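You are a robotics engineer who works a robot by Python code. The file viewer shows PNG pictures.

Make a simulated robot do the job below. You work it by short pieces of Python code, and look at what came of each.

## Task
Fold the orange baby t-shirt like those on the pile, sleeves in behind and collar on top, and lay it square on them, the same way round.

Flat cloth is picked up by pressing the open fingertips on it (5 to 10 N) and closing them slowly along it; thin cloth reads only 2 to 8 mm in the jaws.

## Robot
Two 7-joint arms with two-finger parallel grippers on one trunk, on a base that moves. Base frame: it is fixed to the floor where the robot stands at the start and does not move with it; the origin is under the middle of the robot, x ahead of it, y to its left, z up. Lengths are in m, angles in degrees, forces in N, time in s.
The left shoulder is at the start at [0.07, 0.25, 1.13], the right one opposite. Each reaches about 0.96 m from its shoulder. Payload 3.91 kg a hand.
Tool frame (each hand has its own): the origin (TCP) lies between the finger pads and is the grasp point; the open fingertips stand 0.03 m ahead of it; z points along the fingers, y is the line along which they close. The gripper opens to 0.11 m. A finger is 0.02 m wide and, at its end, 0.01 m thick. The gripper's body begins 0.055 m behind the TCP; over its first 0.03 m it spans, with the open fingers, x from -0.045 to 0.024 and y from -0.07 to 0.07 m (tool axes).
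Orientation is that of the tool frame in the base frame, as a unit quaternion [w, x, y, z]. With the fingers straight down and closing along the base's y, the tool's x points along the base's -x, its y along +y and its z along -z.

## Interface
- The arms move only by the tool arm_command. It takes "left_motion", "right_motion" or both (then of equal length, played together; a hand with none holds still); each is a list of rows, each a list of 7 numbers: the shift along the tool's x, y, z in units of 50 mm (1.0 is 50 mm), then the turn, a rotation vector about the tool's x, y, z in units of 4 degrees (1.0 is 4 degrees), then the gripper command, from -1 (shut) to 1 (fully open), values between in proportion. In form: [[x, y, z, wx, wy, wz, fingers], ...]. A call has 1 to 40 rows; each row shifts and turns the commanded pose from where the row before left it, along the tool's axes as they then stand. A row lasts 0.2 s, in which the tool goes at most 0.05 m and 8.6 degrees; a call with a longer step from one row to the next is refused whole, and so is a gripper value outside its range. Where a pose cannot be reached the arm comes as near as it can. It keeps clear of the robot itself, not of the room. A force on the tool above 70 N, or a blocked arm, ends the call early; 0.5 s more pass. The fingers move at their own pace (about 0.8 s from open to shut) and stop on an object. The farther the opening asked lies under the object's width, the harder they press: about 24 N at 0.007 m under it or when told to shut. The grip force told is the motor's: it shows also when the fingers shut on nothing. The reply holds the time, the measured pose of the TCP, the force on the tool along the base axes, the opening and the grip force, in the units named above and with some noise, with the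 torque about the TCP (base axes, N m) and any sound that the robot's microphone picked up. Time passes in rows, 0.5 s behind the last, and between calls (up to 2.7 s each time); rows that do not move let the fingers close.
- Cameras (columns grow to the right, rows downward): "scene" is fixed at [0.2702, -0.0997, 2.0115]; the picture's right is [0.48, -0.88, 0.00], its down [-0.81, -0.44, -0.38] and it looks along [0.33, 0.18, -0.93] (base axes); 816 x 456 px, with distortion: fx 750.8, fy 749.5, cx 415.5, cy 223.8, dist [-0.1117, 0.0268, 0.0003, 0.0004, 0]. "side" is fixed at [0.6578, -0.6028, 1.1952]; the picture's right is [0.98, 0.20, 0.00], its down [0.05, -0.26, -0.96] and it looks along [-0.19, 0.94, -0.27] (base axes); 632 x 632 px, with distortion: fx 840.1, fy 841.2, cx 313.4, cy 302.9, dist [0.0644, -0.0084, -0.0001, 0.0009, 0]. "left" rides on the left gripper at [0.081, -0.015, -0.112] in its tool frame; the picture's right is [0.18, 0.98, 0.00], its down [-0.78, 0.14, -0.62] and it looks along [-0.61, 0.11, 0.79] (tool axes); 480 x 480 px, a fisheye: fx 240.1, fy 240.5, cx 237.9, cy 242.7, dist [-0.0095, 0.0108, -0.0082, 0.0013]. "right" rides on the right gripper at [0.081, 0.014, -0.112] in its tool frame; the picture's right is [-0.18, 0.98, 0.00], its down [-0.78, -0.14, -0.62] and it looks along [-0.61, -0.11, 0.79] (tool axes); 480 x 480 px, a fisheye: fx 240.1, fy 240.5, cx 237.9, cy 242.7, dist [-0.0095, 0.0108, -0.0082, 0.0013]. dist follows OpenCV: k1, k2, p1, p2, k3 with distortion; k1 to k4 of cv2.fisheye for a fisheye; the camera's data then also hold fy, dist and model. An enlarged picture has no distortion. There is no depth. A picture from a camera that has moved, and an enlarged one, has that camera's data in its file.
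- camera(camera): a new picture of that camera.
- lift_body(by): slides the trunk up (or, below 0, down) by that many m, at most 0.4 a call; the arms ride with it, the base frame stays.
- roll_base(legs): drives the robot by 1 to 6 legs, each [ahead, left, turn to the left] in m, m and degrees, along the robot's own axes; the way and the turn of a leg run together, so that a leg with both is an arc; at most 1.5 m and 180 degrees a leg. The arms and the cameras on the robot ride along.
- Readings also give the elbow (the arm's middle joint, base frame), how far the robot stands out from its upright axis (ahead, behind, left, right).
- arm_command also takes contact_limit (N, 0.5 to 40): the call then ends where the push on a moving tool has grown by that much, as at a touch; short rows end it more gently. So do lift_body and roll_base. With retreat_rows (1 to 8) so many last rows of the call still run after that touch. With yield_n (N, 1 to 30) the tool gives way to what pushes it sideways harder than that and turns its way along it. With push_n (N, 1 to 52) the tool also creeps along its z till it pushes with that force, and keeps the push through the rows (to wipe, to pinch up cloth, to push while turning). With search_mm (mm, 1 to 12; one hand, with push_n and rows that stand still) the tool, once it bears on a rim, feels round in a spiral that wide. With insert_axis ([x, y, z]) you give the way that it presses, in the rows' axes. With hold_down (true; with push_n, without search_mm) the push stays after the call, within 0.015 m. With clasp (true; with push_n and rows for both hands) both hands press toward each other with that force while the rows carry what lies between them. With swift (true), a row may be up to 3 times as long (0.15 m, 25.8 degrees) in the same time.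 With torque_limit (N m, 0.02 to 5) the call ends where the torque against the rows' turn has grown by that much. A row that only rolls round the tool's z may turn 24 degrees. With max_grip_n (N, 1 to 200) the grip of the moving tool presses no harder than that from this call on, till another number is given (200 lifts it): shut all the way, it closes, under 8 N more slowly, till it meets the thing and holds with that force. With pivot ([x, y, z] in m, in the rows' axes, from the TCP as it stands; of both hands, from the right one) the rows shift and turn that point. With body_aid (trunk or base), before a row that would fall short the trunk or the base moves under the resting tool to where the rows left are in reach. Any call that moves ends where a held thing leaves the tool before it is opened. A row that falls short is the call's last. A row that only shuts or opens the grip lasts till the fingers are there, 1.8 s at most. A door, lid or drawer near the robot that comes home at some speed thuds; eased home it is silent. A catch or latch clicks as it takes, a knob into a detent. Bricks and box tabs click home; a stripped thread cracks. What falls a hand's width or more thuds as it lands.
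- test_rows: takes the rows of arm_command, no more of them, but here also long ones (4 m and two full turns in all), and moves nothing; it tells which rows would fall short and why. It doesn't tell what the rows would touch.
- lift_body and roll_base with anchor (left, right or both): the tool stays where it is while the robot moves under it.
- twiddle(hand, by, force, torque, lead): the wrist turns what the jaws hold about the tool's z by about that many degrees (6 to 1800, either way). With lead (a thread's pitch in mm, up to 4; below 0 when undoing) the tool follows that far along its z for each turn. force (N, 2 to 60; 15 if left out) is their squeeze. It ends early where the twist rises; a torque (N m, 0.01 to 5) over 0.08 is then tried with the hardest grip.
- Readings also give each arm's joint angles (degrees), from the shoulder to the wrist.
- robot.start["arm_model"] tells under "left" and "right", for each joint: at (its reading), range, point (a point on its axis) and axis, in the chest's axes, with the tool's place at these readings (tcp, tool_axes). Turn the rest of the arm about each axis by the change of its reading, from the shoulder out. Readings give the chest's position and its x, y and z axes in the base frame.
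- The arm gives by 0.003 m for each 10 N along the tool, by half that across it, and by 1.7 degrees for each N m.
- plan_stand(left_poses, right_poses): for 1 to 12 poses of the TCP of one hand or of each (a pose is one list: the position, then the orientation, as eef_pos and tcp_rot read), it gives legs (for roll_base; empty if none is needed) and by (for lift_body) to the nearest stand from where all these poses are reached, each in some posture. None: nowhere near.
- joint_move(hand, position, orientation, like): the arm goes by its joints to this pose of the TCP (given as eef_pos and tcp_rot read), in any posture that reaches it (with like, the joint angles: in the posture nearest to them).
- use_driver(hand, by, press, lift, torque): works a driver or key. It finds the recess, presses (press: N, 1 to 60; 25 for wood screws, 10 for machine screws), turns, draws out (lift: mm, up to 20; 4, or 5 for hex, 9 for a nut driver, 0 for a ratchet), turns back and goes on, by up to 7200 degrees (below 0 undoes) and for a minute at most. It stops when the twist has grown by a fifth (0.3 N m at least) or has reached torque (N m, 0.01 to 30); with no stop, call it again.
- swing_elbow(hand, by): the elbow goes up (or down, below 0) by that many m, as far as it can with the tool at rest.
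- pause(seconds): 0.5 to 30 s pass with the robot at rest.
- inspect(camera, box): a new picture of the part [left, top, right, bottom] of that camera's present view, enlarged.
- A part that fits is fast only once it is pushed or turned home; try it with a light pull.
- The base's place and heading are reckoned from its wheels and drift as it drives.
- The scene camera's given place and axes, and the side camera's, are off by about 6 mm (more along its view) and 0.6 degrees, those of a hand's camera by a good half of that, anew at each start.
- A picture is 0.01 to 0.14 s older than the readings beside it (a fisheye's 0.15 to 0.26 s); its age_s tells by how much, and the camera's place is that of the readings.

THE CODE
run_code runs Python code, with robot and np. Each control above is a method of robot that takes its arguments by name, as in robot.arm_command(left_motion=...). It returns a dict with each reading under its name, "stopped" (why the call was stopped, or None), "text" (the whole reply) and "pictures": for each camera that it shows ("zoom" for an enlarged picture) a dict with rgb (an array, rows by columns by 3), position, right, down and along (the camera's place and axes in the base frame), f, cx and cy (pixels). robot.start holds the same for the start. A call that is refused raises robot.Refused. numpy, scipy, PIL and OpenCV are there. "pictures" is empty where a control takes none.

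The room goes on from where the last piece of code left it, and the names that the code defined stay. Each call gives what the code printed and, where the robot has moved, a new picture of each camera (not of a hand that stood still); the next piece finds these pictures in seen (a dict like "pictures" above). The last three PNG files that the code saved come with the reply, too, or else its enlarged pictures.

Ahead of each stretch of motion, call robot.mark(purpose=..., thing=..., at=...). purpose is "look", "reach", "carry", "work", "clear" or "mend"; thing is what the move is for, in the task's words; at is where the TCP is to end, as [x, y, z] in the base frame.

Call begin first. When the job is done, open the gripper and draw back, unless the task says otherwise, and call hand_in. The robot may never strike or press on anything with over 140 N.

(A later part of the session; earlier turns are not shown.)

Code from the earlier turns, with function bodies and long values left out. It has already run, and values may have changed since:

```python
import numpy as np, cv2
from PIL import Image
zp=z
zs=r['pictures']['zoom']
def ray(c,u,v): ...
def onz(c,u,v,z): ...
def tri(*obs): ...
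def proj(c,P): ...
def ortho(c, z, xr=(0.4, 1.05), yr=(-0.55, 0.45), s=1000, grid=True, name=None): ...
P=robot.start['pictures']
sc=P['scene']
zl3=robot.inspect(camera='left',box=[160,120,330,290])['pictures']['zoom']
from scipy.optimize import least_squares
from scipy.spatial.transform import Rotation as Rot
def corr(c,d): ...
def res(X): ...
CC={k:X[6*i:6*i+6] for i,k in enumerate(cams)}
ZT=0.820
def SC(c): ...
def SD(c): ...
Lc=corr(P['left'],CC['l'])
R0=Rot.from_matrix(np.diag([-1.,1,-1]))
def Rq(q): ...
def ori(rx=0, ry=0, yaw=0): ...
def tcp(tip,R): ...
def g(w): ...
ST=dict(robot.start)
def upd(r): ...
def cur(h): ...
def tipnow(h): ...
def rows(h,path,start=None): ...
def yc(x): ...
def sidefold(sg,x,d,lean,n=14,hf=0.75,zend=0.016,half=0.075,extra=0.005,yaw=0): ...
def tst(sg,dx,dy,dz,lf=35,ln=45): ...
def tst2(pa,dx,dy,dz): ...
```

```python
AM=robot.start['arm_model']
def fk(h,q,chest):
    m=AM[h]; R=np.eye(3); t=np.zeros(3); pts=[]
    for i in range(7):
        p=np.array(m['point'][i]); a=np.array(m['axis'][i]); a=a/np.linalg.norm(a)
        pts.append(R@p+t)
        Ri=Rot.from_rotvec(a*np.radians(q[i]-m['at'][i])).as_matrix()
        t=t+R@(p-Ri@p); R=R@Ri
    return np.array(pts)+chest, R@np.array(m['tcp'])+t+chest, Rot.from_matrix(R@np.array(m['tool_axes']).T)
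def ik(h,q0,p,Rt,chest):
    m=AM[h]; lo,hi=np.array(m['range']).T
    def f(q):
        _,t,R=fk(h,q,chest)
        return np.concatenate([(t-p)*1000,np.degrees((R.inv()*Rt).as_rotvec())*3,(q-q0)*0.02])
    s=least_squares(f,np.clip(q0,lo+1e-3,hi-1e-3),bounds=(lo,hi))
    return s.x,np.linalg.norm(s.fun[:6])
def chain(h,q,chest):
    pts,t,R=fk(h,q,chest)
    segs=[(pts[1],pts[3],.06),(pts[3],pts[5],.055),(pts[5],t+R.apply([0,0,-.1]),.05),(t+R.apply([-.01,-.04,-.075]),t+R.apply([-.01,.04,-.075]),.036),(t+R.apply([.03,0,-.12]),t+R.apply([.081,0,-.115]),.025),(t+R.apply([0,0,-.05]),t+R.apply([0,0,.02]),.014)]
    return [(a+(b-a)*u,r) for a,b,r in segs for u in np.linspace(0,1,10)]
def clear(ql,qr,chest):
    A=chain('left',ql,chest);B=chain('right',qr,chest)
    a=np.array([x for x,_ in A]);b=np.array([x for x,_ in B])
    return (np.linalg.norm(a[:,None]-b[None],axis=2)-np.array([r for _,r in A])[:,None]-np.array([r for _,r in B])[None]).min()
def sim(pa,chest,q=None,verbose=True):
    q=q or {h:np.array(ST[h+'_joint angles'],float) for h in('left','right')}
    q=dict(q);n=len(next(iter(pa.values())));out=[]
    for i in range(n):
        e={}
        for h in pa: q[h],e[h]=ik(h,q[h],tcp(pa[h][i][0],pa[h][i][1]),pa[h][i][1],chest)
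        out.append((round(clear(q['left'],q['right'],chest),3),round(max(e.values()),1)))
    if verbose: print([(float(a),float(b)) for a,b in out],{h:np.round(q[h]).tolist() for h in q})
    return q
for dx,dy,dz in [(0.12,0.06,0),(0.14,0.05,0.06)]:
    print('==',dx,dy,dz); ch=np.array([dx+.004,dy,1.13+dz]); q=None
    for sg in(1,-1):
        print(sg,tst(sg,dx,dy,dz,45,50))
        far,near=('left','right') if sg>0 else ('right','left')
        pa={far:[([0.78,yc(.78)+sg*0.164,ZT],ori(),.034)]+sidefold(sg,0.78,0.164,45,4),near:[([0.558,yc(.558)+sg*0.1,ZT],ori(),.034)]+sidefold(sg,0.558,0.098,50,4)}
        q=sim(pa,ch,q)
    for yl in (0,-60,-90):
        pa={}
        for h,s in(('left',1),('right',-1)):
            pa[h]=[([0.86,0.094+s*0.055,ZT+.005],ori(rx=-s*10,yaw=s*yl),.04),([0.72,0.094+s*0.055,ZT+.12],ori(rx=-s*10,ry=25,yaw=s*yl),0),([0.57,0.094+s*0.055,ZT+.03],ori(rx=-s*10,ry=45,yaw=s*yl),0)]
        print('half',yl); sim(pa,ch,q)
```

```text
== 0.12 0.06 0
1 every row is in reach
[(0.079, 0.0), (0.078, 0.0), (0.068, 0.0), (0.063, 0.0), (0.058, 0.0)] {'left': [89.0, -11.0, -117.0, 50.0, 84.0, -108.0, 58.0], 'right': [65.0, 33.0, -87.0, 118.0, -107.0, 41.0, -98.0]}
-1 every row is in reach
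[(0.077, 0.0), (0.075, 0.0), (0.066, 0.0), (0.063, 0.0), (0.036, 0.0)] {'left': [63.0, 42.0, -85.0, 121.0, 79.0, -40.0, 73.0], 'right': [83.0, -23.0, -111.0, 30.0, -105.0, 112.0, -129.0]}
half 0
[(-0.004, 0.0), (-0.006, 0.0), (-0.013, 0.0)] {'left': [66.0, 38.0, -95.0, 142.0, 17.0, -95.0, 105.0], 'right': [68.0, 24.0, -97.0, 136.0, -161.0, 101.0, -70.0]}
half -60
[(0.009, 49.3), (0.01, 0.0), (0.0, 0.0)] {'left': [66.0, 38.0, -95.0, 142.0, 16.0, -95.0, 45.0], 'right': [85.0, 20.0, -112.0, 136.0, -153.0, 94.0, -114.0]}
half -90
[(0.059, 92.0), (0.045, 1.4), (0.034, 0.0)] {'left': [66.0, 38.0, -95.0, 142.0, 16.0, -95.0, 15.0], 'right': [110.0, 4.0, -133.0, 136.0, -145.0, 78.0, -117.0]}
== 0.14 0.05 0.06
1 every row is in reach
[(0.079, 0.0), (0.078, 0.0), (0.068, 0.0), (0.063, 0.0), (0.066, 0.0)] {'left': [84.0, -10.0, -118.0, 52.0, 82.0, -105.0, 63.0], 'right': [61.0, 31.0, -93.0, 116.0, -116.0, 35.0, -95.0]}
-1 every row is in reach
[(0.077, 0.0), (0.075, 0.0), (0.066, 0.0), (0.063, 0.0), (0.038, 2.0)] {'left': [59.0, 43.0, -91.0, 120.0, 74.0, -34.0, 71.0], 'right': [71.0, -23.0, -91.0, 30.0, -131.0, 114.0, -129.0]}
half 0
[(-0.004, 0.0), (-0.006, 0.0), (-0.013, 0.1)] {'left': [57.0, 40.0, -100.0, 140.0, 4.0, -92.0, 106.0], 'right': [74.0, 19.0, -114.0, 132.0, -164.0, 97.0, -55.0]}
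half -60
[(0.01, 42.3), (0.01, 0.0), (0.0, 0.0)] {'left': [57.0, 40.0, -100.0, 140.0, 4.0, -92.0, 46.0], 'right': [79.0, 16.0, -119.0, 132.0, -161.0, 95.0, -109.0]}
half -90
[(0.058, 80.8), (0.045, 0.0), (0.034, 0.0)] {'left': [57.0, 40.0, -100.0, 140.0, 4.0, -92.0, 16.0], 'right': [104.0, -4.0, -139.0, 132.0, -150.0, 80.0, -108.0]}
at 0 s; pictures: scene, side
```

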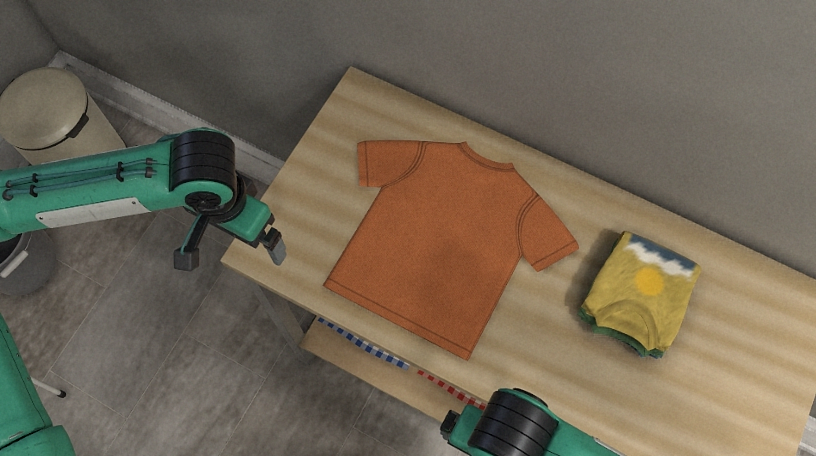

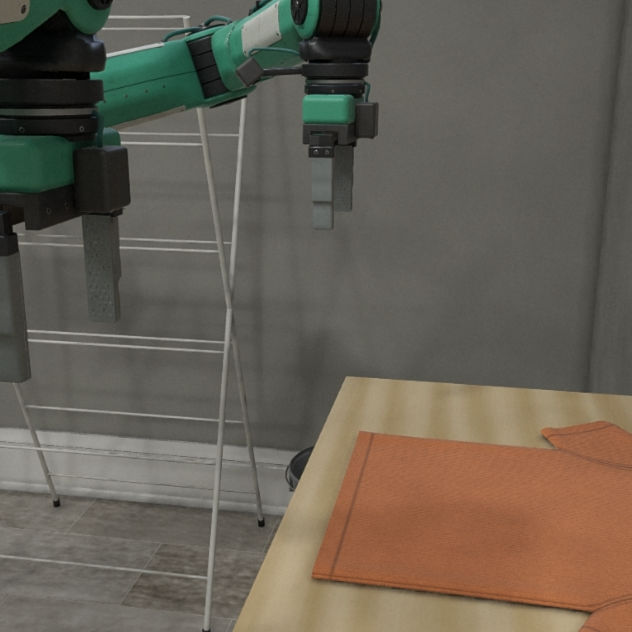

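```python
from scipy.spatial.transform import Slerp
from scipy.interpolate import PchipInterpolator
def glide(h,wps,n,w0=None):
    # smooth path through waypoints [(tip,R,width)], n rows
    p0=tipnow(h);R_=cur(h)[1];w0=ST[h+'_width'] if w0 is None else w0
    Ps=np.array([p0]+[w[0] for w in wps],float);Rs=Rot.concatenate([R_]+[w[1] for w in wps]);Ws=[w0]+[w[2] for w in wps]
    d=np.linalg.norm(np.diff(Ps,axis=0),axis=1)+np.array([(Rs[i].inv()*Rs[i+1]).magnitude()*0.15 for i in range(len(wps))])+1e-4
    s=np.concatenate([[0],np.cumsum(d)]);s/=s[-1]
    f=PchipInterpolator(s,Ps);sl=Slerp(s,Rs);out=[]
    for i in range(1,n+1):
        t=i/n;u=min(1,0.5*t+0.5*t*t*(3-2*t))
        out.append((f(u),sl(u),float(np.interp(u,s,Ws))))
    return out
def show(r):
    upd(r);print('stopped:',r['stopped'])
    for h in('left','right'):
        print(h,'tip',tipnow(h),'z',cur(h)[1].apply([0,0,1]),'w',ST[h+'_width'],'gf',ST[h+'_gripper_force'],'F',ST[h+'_wrist_force'],'q',ST[h+'_joint angles'])
    return r
def move(pa,**kw):
    return show(robot.arm_command(**{h+'_motion':rows(h,pa[h]) for h in pa},**kw))
A=[0.78,0.274,ZT+0.03];B=[0.558,0.2015,ZT+0.03]
robot.mark(purpose='reach',thing='orange t-shirt, left sleeve and left hem corner',at=[0.78,0.274,ZT+0.034])
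r=robot.roll_base(legs=[[0.13,0.07,0]]);print(r['text']);upd(r)
pa={'left':glide('left',[([0.765,0.28,ZT+0.09],ori(),0.04),(A,ori(),0.034)],12),
    'right':glide('right',[([0.555,0.18,ZT+0.09],ori(),0.04),(B,ori(),0.032)],12)}
sim(pa,np.array(ST['chest position']))
t=robot.test_rows(**{h+'_motion':rows(h,pa[h]) for h in pa})['text'];print(t)
if 'every row' in t: r=move(pa)
```

```text
clock: 1.8
left_eef_pos: [0.6309, 0.3659, 1.0723]
left_tcp_rot: [-0.002, -0.001, 1.0, -0.004]
left_wrist_force: [0.2, -0.1, 0.1]
left_ft_torque: [0.01, 0.02, -0.01]
left_width: 0.1099
left_gripper_force: 0.1
left_joint angles: [110.7, 60.6, -93.7, 115.2, 105.6, -98.3, 55.7]
left_elbow: [0.4041, 0.6561, 1.204]
right_eef_pos: [0.5321, -0.064, 1.0569]
right_tcp_rot: [-0.004, -0.003, 1.0, -0.001]
right_wrist_force: [0.2, 0.0, 0.2]
right_ft_torque: [0.01, 0.01, 0.0]
right_width: 0.1099
right_gripper_force: 0.0
right_joint angles: [101.0, 41.1, -80.2, 129.3, -72.4, 97.8, -90.3]
right_elbow: [0.5089, -0.4312, 1.1931]
trunk travel left (down, up): [-0.565, 0.375]
robot x, y, heading: [0.1317, 0.068, -0.1]
stands out: [0.55, 0.29, 0.66, 0.58]
chest position: [0.137, 0.0695, 1.1297]
chest axes: [[1.0, -0.0018, -0.0043], [0.0017, 1.0, -0.0011], [0.0043, 0.0011, 1.0]]
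[(0.265, 0.0), (0.233, 0.0), (0.2, 0.0), (0.171, 0.0), (0.141, 0.0), (0.113, 0.0), (0.094, 0.0), (0.083, 0.0), (0.079, 0.0), (0.077, 0.0), (0.078, 0.0), (0.08, 0.0)] {'left': [92.0, 37.0, -102.0, 88.0, 92.0, -80.0, 51.0], 'right': [88.0, 0.0, -97.0, 100.0, -93.0, 83.0, -80.0]}
every row is in reach
stopped: None
left tip [0.7789 0.273  0.8524] z [ 0.002 -0.004 -1.   ] w 0.0351 gf 0.0 F [0.0, 0.2, -0.1] q [91.8, 37.7, -100.7, 89.5, 91.3, -80.1, 51.7]
right tip [0.557  0.2008 0.8512] z [-0.002  0.004 -1.   ] w 0.031 gf 0.2 F [0.2, 0.0, 0.1] q [87.8, 0.5, -96.4, 101.0, -93.6, 83.9, -79.4]
at 5 s; pictures: scene, right, left, side
```

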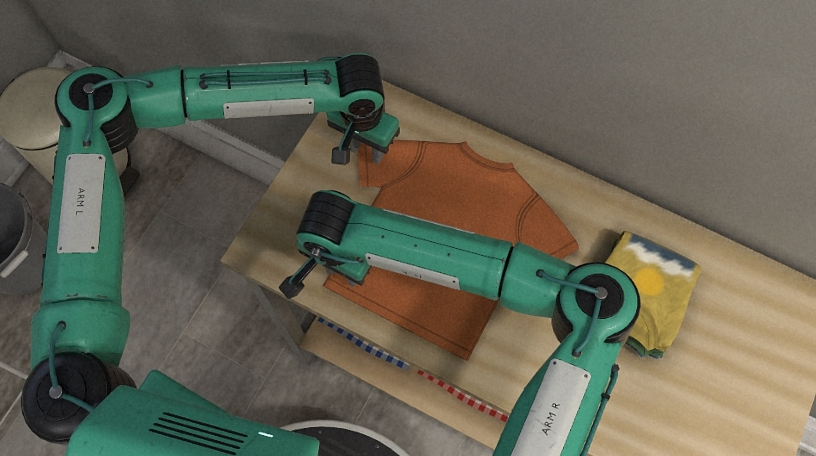

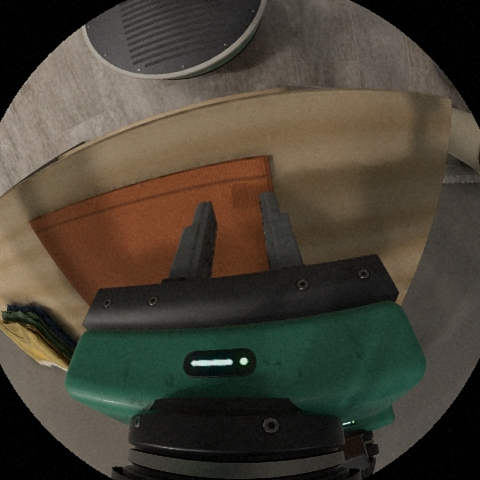

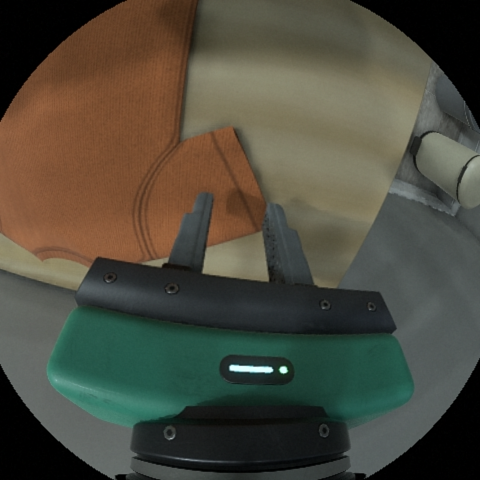

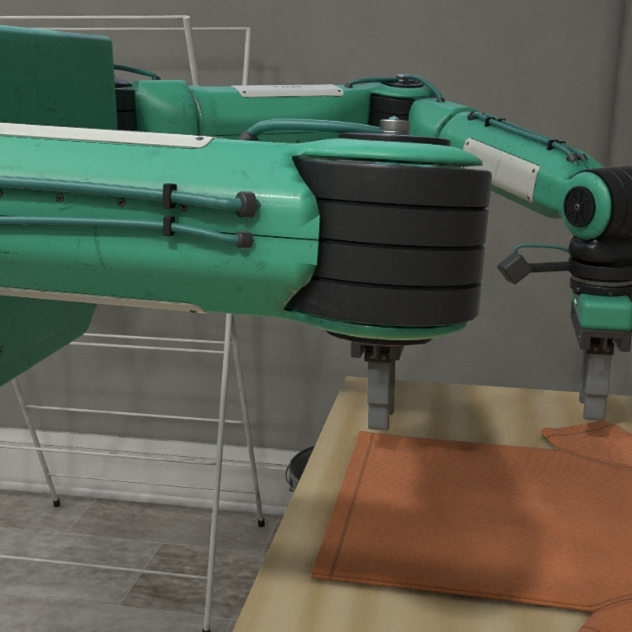

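```python
def footprint(h,tip,R,w):
    out=[]
    for s in(1,-1):
        out.append(np.array([np.array(tip)+R.apply([a,s*b,0]) for a,b in[(-.01,w/2),(.01,w/2),(.01,w/2+.01),(-.01,w/2+.01)]]))
    return out
def handview(h,tip,w,z=0.824,name=None,R=None,half=0.09,c=None):
    c=c or seen[h]; xr=(tip[0]-half,tip[0]+half);yr=(tip[1]-half,tip[1]+half);s=270/half
    im=ortho(c,z,xr,yr,s)
    for f in footprint(h,[tip[0],tip[1],z],R or cur(h)[1],w):
        pts=np.stack([(yr[1]-f[:,1])*s,(xr[1]-f[:,0])*s],1).astype(np.int32);cv2.polylines(im,[pts],True,(0,255,0),1)
    return im
im=np.hstack([handview('left',A,.034),handview('right',B,.032)]);Image.fromarray(im).save('h.png')
L=seen['left'];Rr=seen['right']
print('L pit',onz(L,180,142,.824),'L sleeve lo',onz(L,233,127,.824))
print('R hemL',onz(Rr,269,155,.824),'hemR',onz(Rr,31,222,.824))
for h in('left','right'):
    for f in footprint(h,tipnow(h),cur(h)[1],ST[h+'_width']): print(h,proj(seen[h],f).round(1).tolist(), proj(SD(seen['side']),f).round(1).tolist())
z1=robot.inspect(camera='left',box=[170,150,310,290]);z2=robot.inspect(camera='right',box=[170,130,310,270])
Image.fromarray(np.hstack([z1['pictures']['zoom']['rgb'],z2['pictures']['zoom']['rgb']])).save('h2.png')
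```

```text
L pit [0.7457 0.2237 0.824 ] L sleeve lo [0.7293 0.2596 0.824 ]
R hemL [0.5301 0.2278 0.824 ] hemR [ 0.5355 -0.0315  0.824 ]
left [[260.6, 225.9], [267.4, 201.6], [281.6, 204.1], [274.0, 228.0]] [[603.6, 403.2], [583.8, 401.7], [582.9, 398.3], [602.4, 399.8]]
left [[211.5, 218.4], [215.2, 193.0], [200.2, 190.9], [197.4, 216.4]] [[607.9, 415.9], [587.3, 414.3], [588.4, 418.0], [609.2, 419.7]]
right [[263.2, 219.0], [259.6, 193.9], [274.5, 191.8], [277.2, 217.1]] [[387.8, 413.5], [368.8, 411.9], [370.1, 408.3], [388.9, 409.8]]
right [[220.1, 225.4], [213.7, 201.1], [199.5, 203.6], [206.7, 227.5]] [[384.1, 425.5], [364.5, 423.8], [363.0, 427.8], [382.9, 429.5]]
at 5 s; pictures: h.png, h2.png
```

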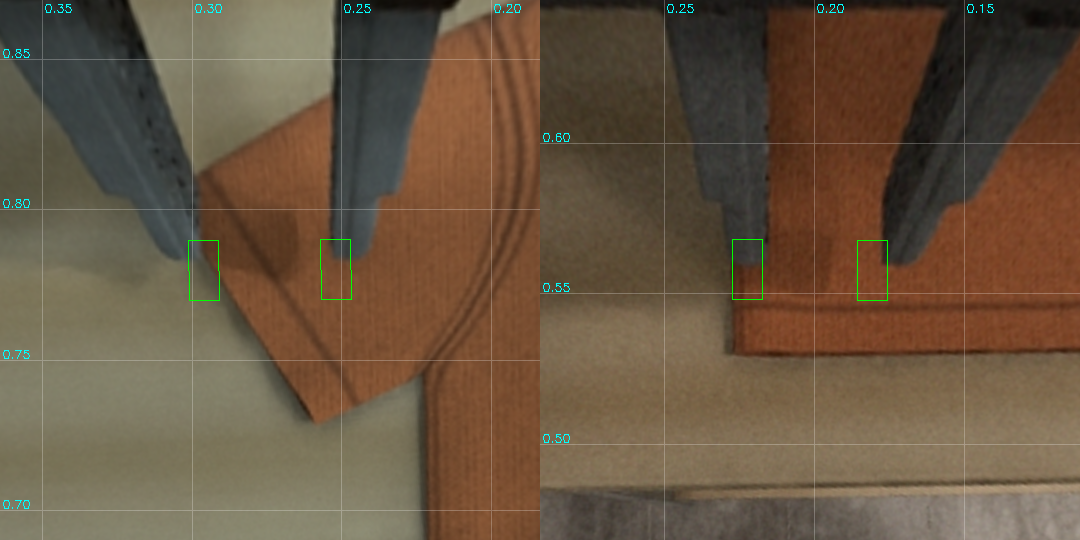

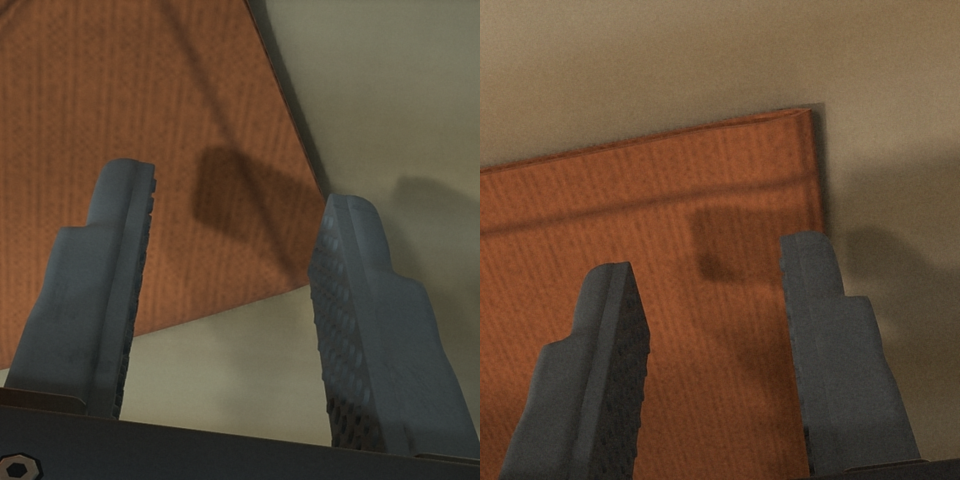

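```python
OFF={'left':np.array([0.005,-0.005,0]),'right':np.array([-0.005,0.005,0])}
def pinch(spec,push=7,nwait=6,step=0.004,wlast=0.014):
    # spec: hand -> (opening, keep) ; keep = +1/-1: the finger on that tool-y side stays put, 0: both close in
    kw={};n=max(int(np.ceil((w-wlast)/step-1e-6)) for w,_ in spec.values())
    for h,(w,keep) in spec.items():
        rr=[[0,0,0,0,0,0,g(w)] for _ in range(nwait)]
        ws=np.linspace(w,wlast,n+1)
        for a,b in zip(ws[:-1],ws[1:]): rr.append([0,keep*(a-b)/2/0.05,0,0,0,0,g(b)])
        rr.append([0,keep*(wlast-0.006)/2/0.05,0,0,0,0,-1]);rr+= [[0,0,0,0,0,0,-1]]*2
        kw[h+'_motion']=rr
    r=robot.arm_command(push_n=push,**kw);return show(r)
A=[0.785,0.269,0.831];B=[0.55,0.206,0.829]
move({'left':glide('left',[(A,ori(),0.034)],3,0.034),'right':glide('right',[(B,ori(),0.032)],3,0.032)})
r=pinch({'left':(0.034,-1),'right':(0.032,-1)})
print(r['text'])
z1=robot.inspect(camera='left',box=[170,150,310,290]);z2=robot.inspect(camera='right',box=[170,130,310,270])
Image.fromarray(np.hstack([z1['pictures']['zoom']['rgb'],z2['pictures']['zoom']['rgb']])).save('h2.png')
z3=robot.inspect(camera='side',box=[330,340,632,560]);Image.fromarray(z3['pictures']['zoom']['rgb']).save('s.png')
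```

```text
stopped: None
left tip [0.7842 0.2689 0.8303] z [-0.004  0.004 -1.   ] w 0.0351 gf 0.1 F [-0.2, -0.1, -0.4] q [89.8, 36.1, -101.1, 87.3, 90.2, -79.0, 51.4]
right tip [0.5494 0.2051 0.8287] z [ 0.002 -0.006 -1.   ] w 0.031 gf 0.1 F [0.1, 0.1, 0.1] q [86.2, -0.8, -98.3, 100.6, -95.6, 82.9, -78.2]
stopped: None
left tip [0.7852 0.2558 0.826 ] z [ 0.006  0.004 -1.   ] w 0.0035 gf 23.9 F [-0.5, 1.9, 6.6] q [89.2, 34.6, -100.8, 86.8, 89.3, -78.7, 52.4]
right tip [0.549  0.1936 0.8226] z [ 0.004 -0.002 -1.   ] w 0.0049 gf 5.8 F [0.1, 2.0, 7.0] q [85.8, 1.0, -99.0, 102.2, -96.5, 82.2, -78.2]
clock: 9.5
left_eef_pos: [0.785, 0.2557, 0.856]
left_tcp_rot: [0.003, 0.001, 1.0, 0.002]
left_wrist_force: [-0.5, 1.9, 6.6]
left_mean force: [-0.46, 1.86, 7.18]
left_ft_torque: [0.01, 0.07, 0.01]
left_width: 0.0035
left_gripper_force: 23.9
left_joint angles: [89.2, 34.6, -100.8, 86.8, 89.3, -78.7, 52.4]
left_elbow: [0.5431, 0.5288, 1.1211]
right_eef_pos: [0.5489, 0.1937, 0.8526]
right_tcp_rot: [0.002, -0.001, 1.0, -0.001]
right_wrist_force: [0.1, 2.0, 7.0]
right_mean force: [0.26, 2.0, 6.79]
right_ft_torque: [0.02, 0.01, 0.0]
right_width: 0.0049
right_gripper_force: 5.8
right_joint angles: [85.8, 1.0, -99.0, 102.2, -96.5, 82.2, -78.2]
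right_elbow: [0.6011, -0.1698, 1.0969]
left joints allow a turn about the tool's z of: [220.0, -120.0]
right joints allow a turn about the tool's z of: [260.0, -90.0]
trunk travel left (down, up): [-0.565, 0.375]
robot x, y, heading: [0.1315, 0.068, -0.1]
stands out: [0.7, 0.29, 0.54, 0.31]
chest position: [0.1356, 0.0698, 1.1298]
chest axes: [[1.0, -0.0018, -0.0033], [0.0018, 1.0, -0.0013], [0.0033, 0.0013, 1.0]]
at 10 s; pictures: scene, right, left, side, h2.png, s.png
```

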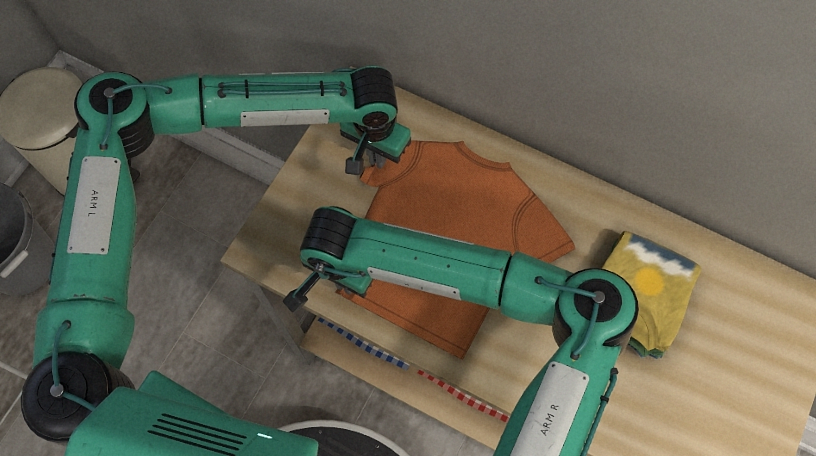

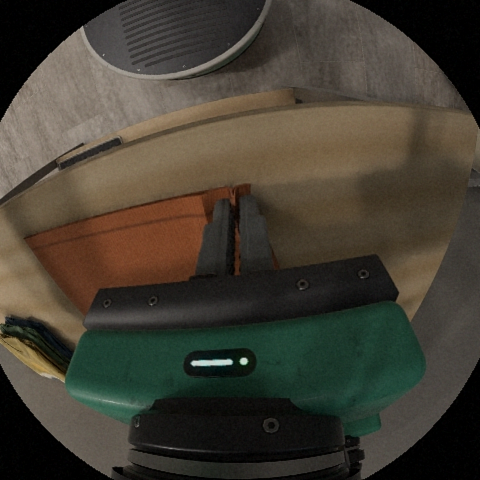

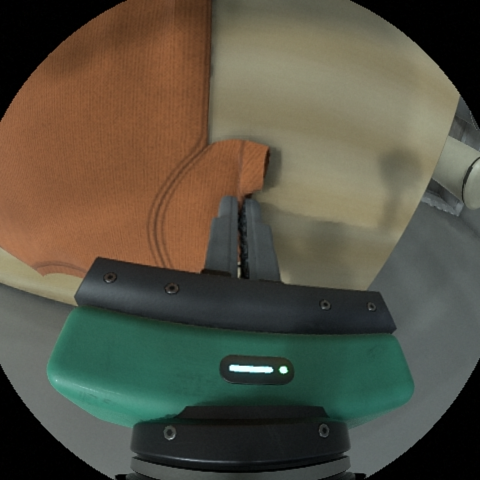

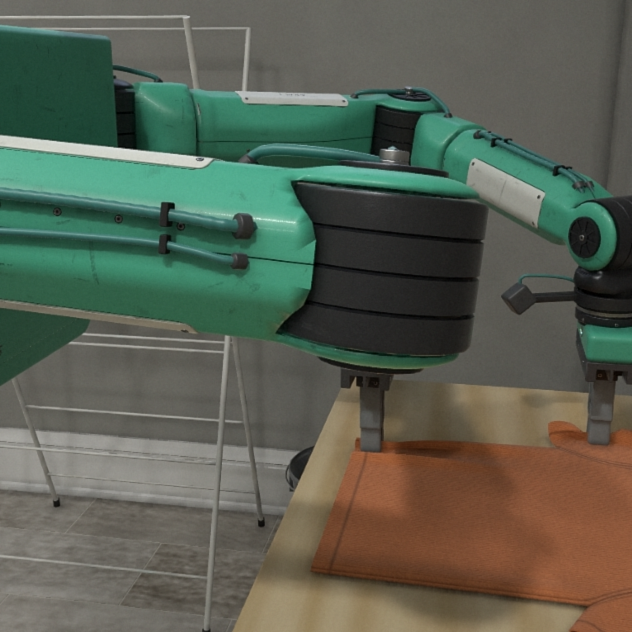

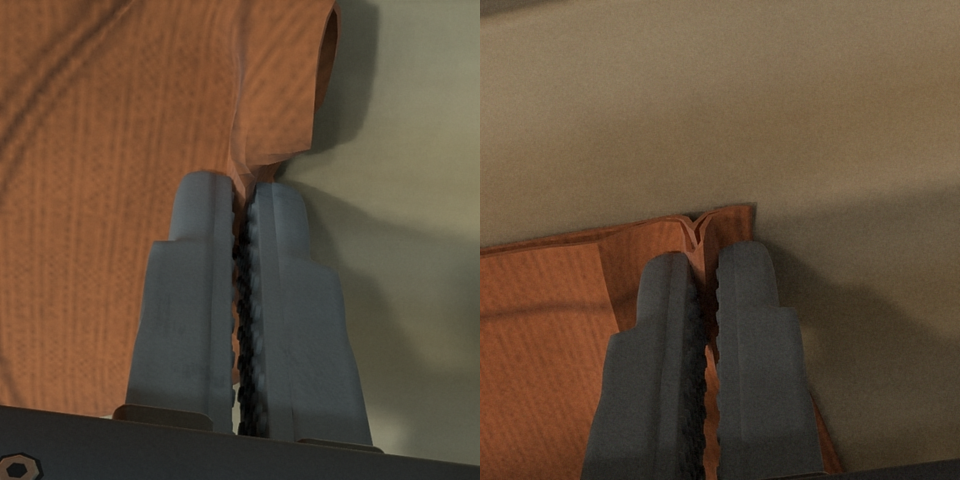

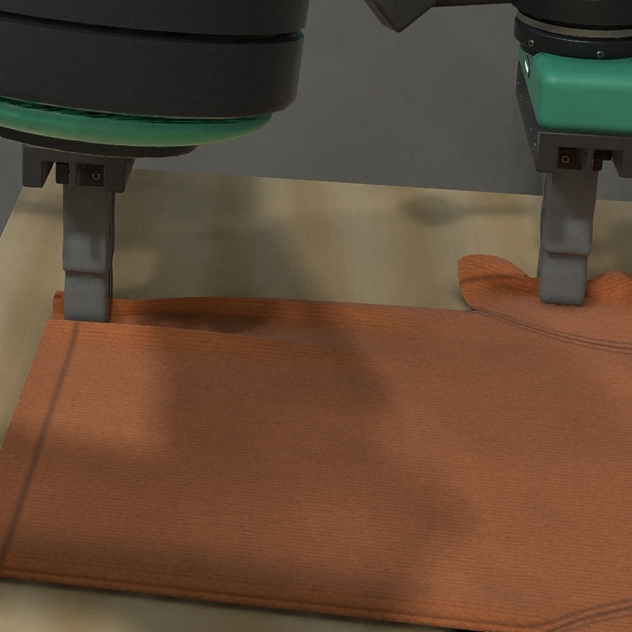

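```python
def plan(name='o1.png',z=0.824,box=[310,110,590,370],xr=(0.45,0.98),yr=(-0.22,0.40),s=1500):
    c=SC(robot.inspect(camera='scene',box=box)['pictures']['zoom']); ortho(c,z,xr,yr,s,name=name); return c
c=plan()
ortho(seen['right'],0.822,(0.48,0.68),(-0.08,0.28),2500,name='o2.png')
ortho(seen['left'],0.826,(0.62,0.92),(0.04,0.34),2000,name='o3.png');
```

```text
at 10 s; pictures: o1.png, o2.png, o3.png
```

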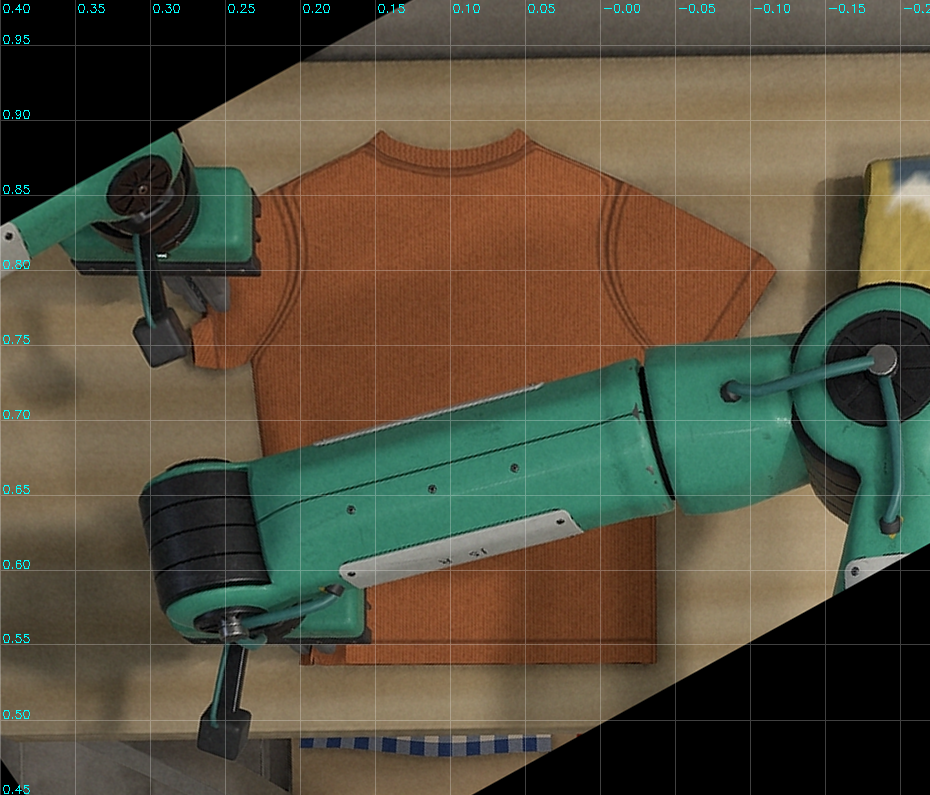

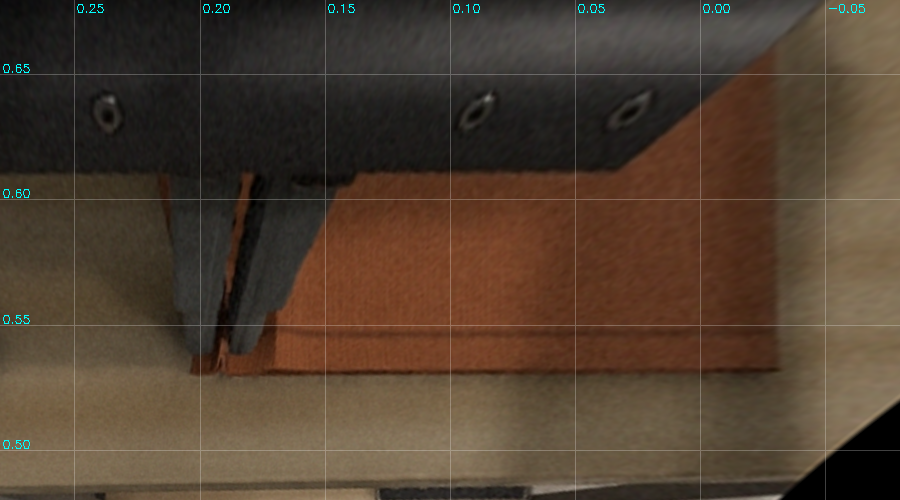

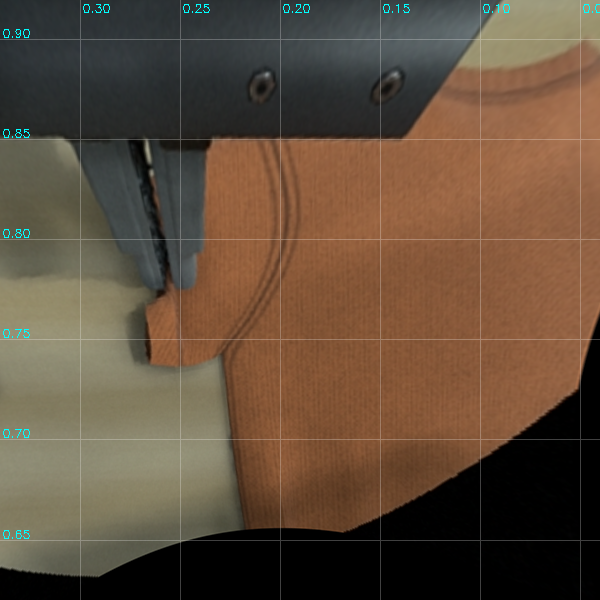

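```python
ZTh={'left':0.824,'right':0.8205}
def arc(h,pend,hgt,leanf,n=14):
    p0=tipnow(h);pend=np.array(pend,float);out=[]
    for i in range(1,n+1):
        t=i/n; u=0.5*t+0.5*t*t*(3-2*t); th=np.pi*u; k=(1-np.cos(th))/2
        p=p0+(pend-p0)*k; p[2]=p0[2]+(pend[2]-p0[2])*u+hgt*np.sin(th)
        out.append((p,leanf(u),0))
    return out
def go(pa,**kw):
    sim(pa,np.array(ST['chest position']))
    t=robot.test_rows(**{h+'_motion':rows(h,pa[h]) for h in pa})['text'];print(t)
    if 'every row' in t: return move(pa,**kw)
def views(lb=[150,130,330,310],rb=[150,130,330,310],sb=[330,340,632,632]):
    z1=robot.inspect(camera='left',box=lb);z2=robot.inspect(camera='right',box=rb)
    Image.fromarray(np.hstack([z1['pictures']['zoom']['rgb'],z2['pictures']['zoom']['rgb']])).save('h2.png')
    z3=robot.inspect(camera='side',box=sb);Image.fromarray(z3['pictures']['zoom']['rgb']).save('s.png')
pa={'left':arc('left',[0.785,0.088,ZTh['left']+0.018],0.062,lambda u:ori(rx=45*u)),
    'right':arc('right',[0.549,0.160,ZTh['right']+0.016],0.018,lambda u:ori(rx=50*u))}
robot.mark(purpose='work',thing='orange t-shirt: fold left side and sleeve in',at=tcp(*pa['left'][-1][:2]).tolist())
r=go(pa)
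views();c=plan()
```

```text
[(0.092, 0.0), (0.092, 0.0), (0.091, 0.0), (0.089, 0.0), (0.087, 0.0), (0.083, 0.0), (0.079, 0.0), (0.077, 0.0), (0.076, 0.0), (0.076, 0.0), (0.077, 0.0), (0.077, 0.0), (0.074, 0.0), (0.071, 0.0)] {'left': [89.0, -11.0, -116.0, 51.0, 84.0, -109.0, 60.0], 'right': [67.0, 32.0, -91.0, 121.0, -112.0, 39.0, -92.0]}
every row is in reach
stopped: None
left tip [0.7845 0.0874 0.8378] z [-0.0066  0.7075 -0.7067] w 0.0032 gf 24.2 F [0.1, -0.2, 0.2] q [89.5, -10.5, -115.3, 52.4, 84.0, -109.6, 60.4]
right tip [0.5498 0.1573 0.8351] z [ 0.0053  0.7695 -0.6386] w 0.0043 gf 4.4 F [-0.3, -0.4, 3.5] q [66.4, 32.5, -90.5, 121.4, -113.4, 38.9, -91.1]
at 14 s; pictures: scene, right, left, side, h2.png, s.png, o1.png
```

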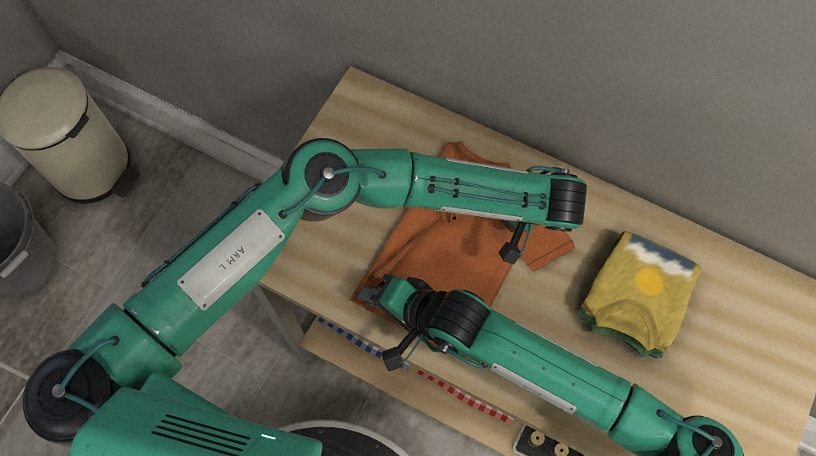

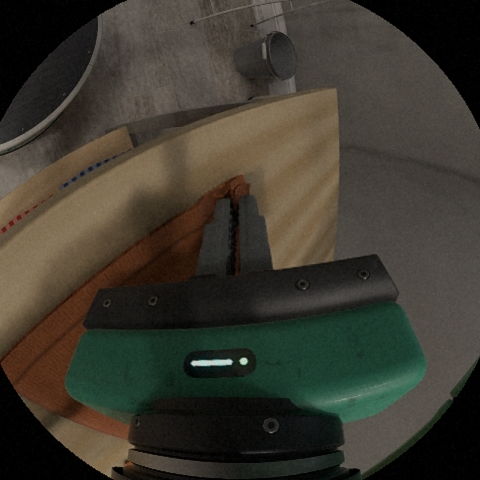

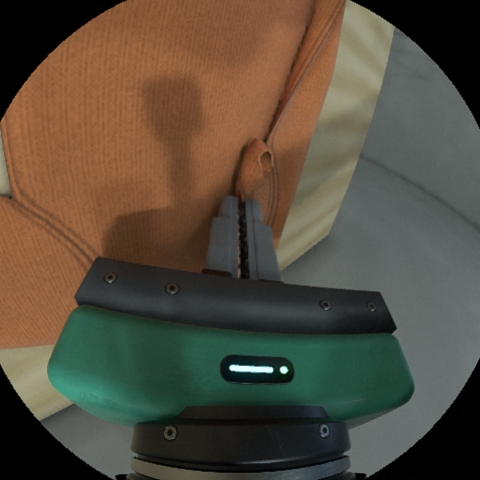

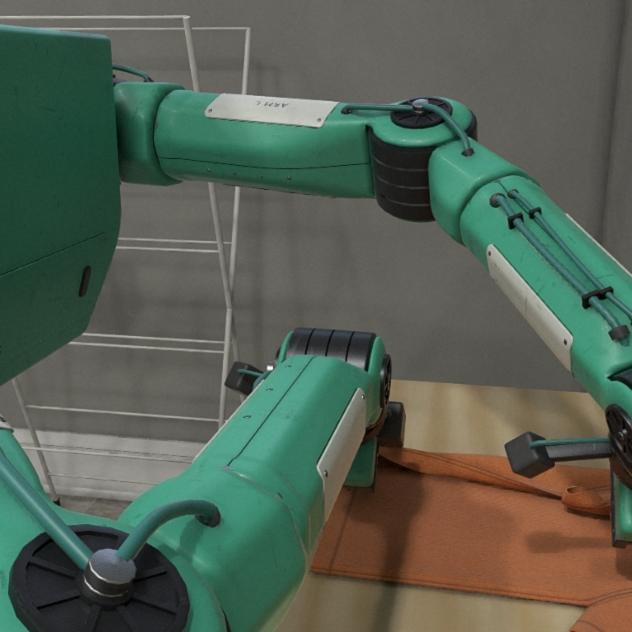

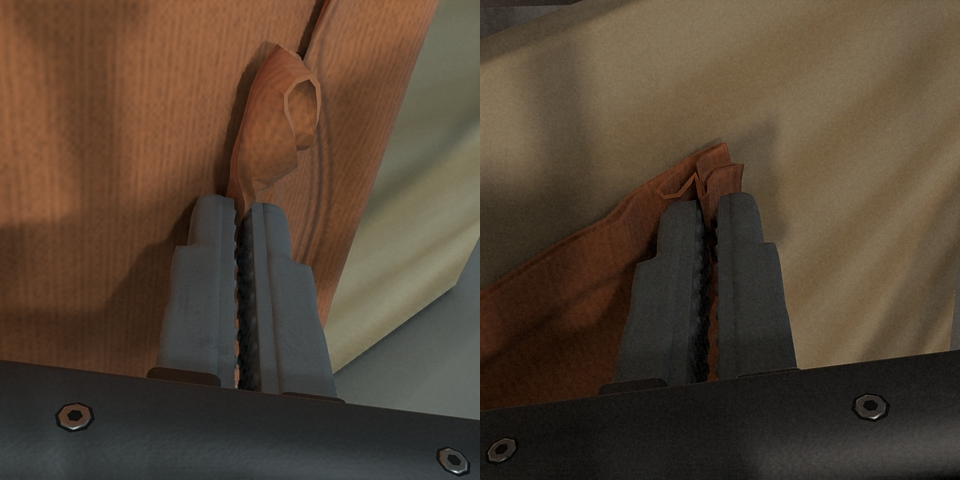

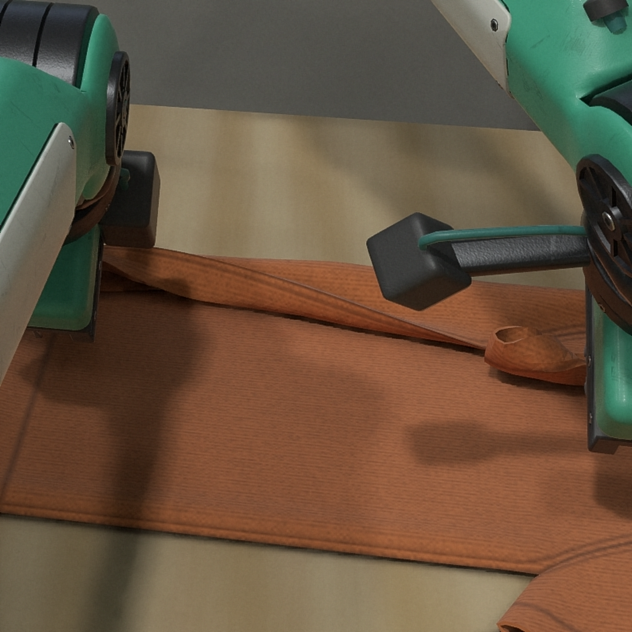

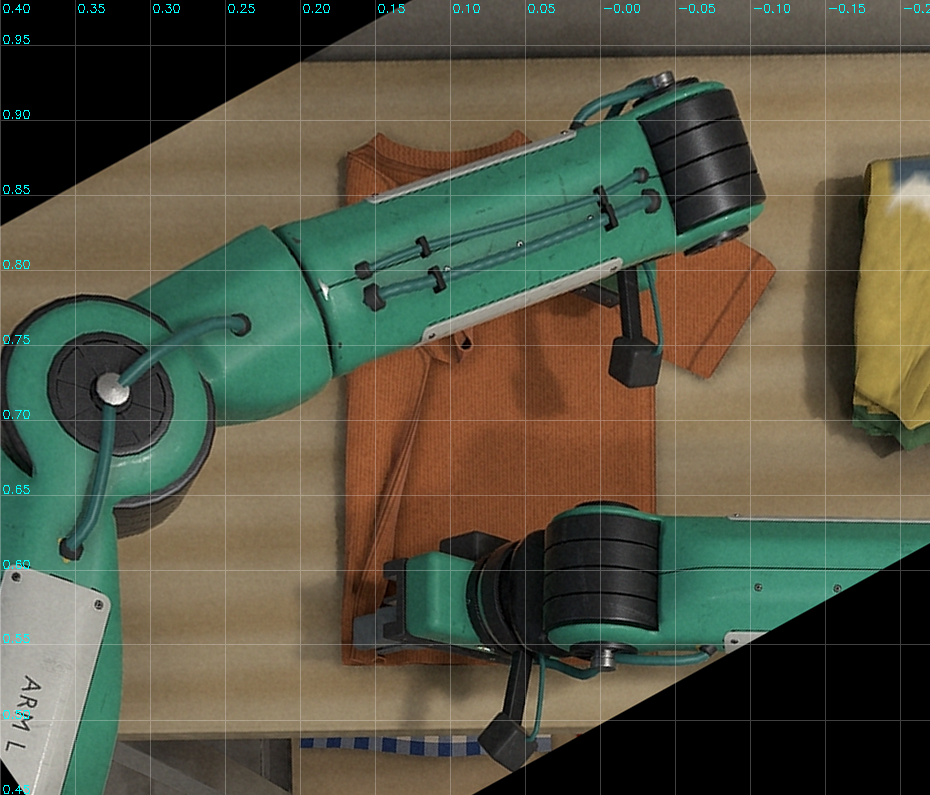

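```python
print(ST['right_ft_torque'])
def opening(h,side,w,n=3,dlean=0,up=0.002,dy=0):
    # the finger on the lower side stays; the hand shifts along the closing line
    p0=tipnow(h);R=cur(h)[1];w0=ST[h+'_width'];out=[]
    low=p0-side*R.apply([0,w0/2,0])
    for i in range(1,n+1):
        t=i/n;wi=w0+(w-w0)*t;Ri=Rot.from_euler('x',dlean*t,degrees=True)*R
        out.append((low+side*Ri.apply([0,wi/2,0])+np.array([0,dy*t,up*t]),Ri,max(wi,0.013)))
    return out
pa={'left':opening('left',1,0.028,4,-8,0.003,-0.008),'right':opening('right',1,0.028,4,-10,0.002,-0.008)}
robot.mark(purpose='clear',thing='orange t-shirt: let go of the left side',at=tcp(*pa['left'][-1][:2]).tolist())
r=go(pa)
views();c=plan()
```

```text
[0.05, 0.05, 0.03]
[(0.072, 0.0), (0.072, 0.0), (0.072, 0.0), (0.071, 0.0)] {'left': [91.0, -6.0, -111.0, 58.0, 86.0, -105.0, 62.0], 'right': [72.0, 28.0, -91.0, 121.0, -111.0, 50.0, -86.0]}
every row is in reach
stopped: None
left tip [0.7848 0.09   0.8479] z [-0.0063  0.601  -0.7992] w 0.0281 gf 0.1 F [-0.3, 0.2, -0.3] q [91.3, -5.1, -110.8, 59.2, 85.4, -105.8, 62.3]
right tip [0.5489 0.1608 0.8428] z [-0.0012  0.646  -0.7633] w 0.0278 gf 0.1 F [0.2, -0.4, 0.0] q [72.1, 27.7, -91.0, 121.0, -111.4, 50.1, -85.6]
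at 16 s; pictures: scene, right, left, side, h2.png, s.png, o1.png
```

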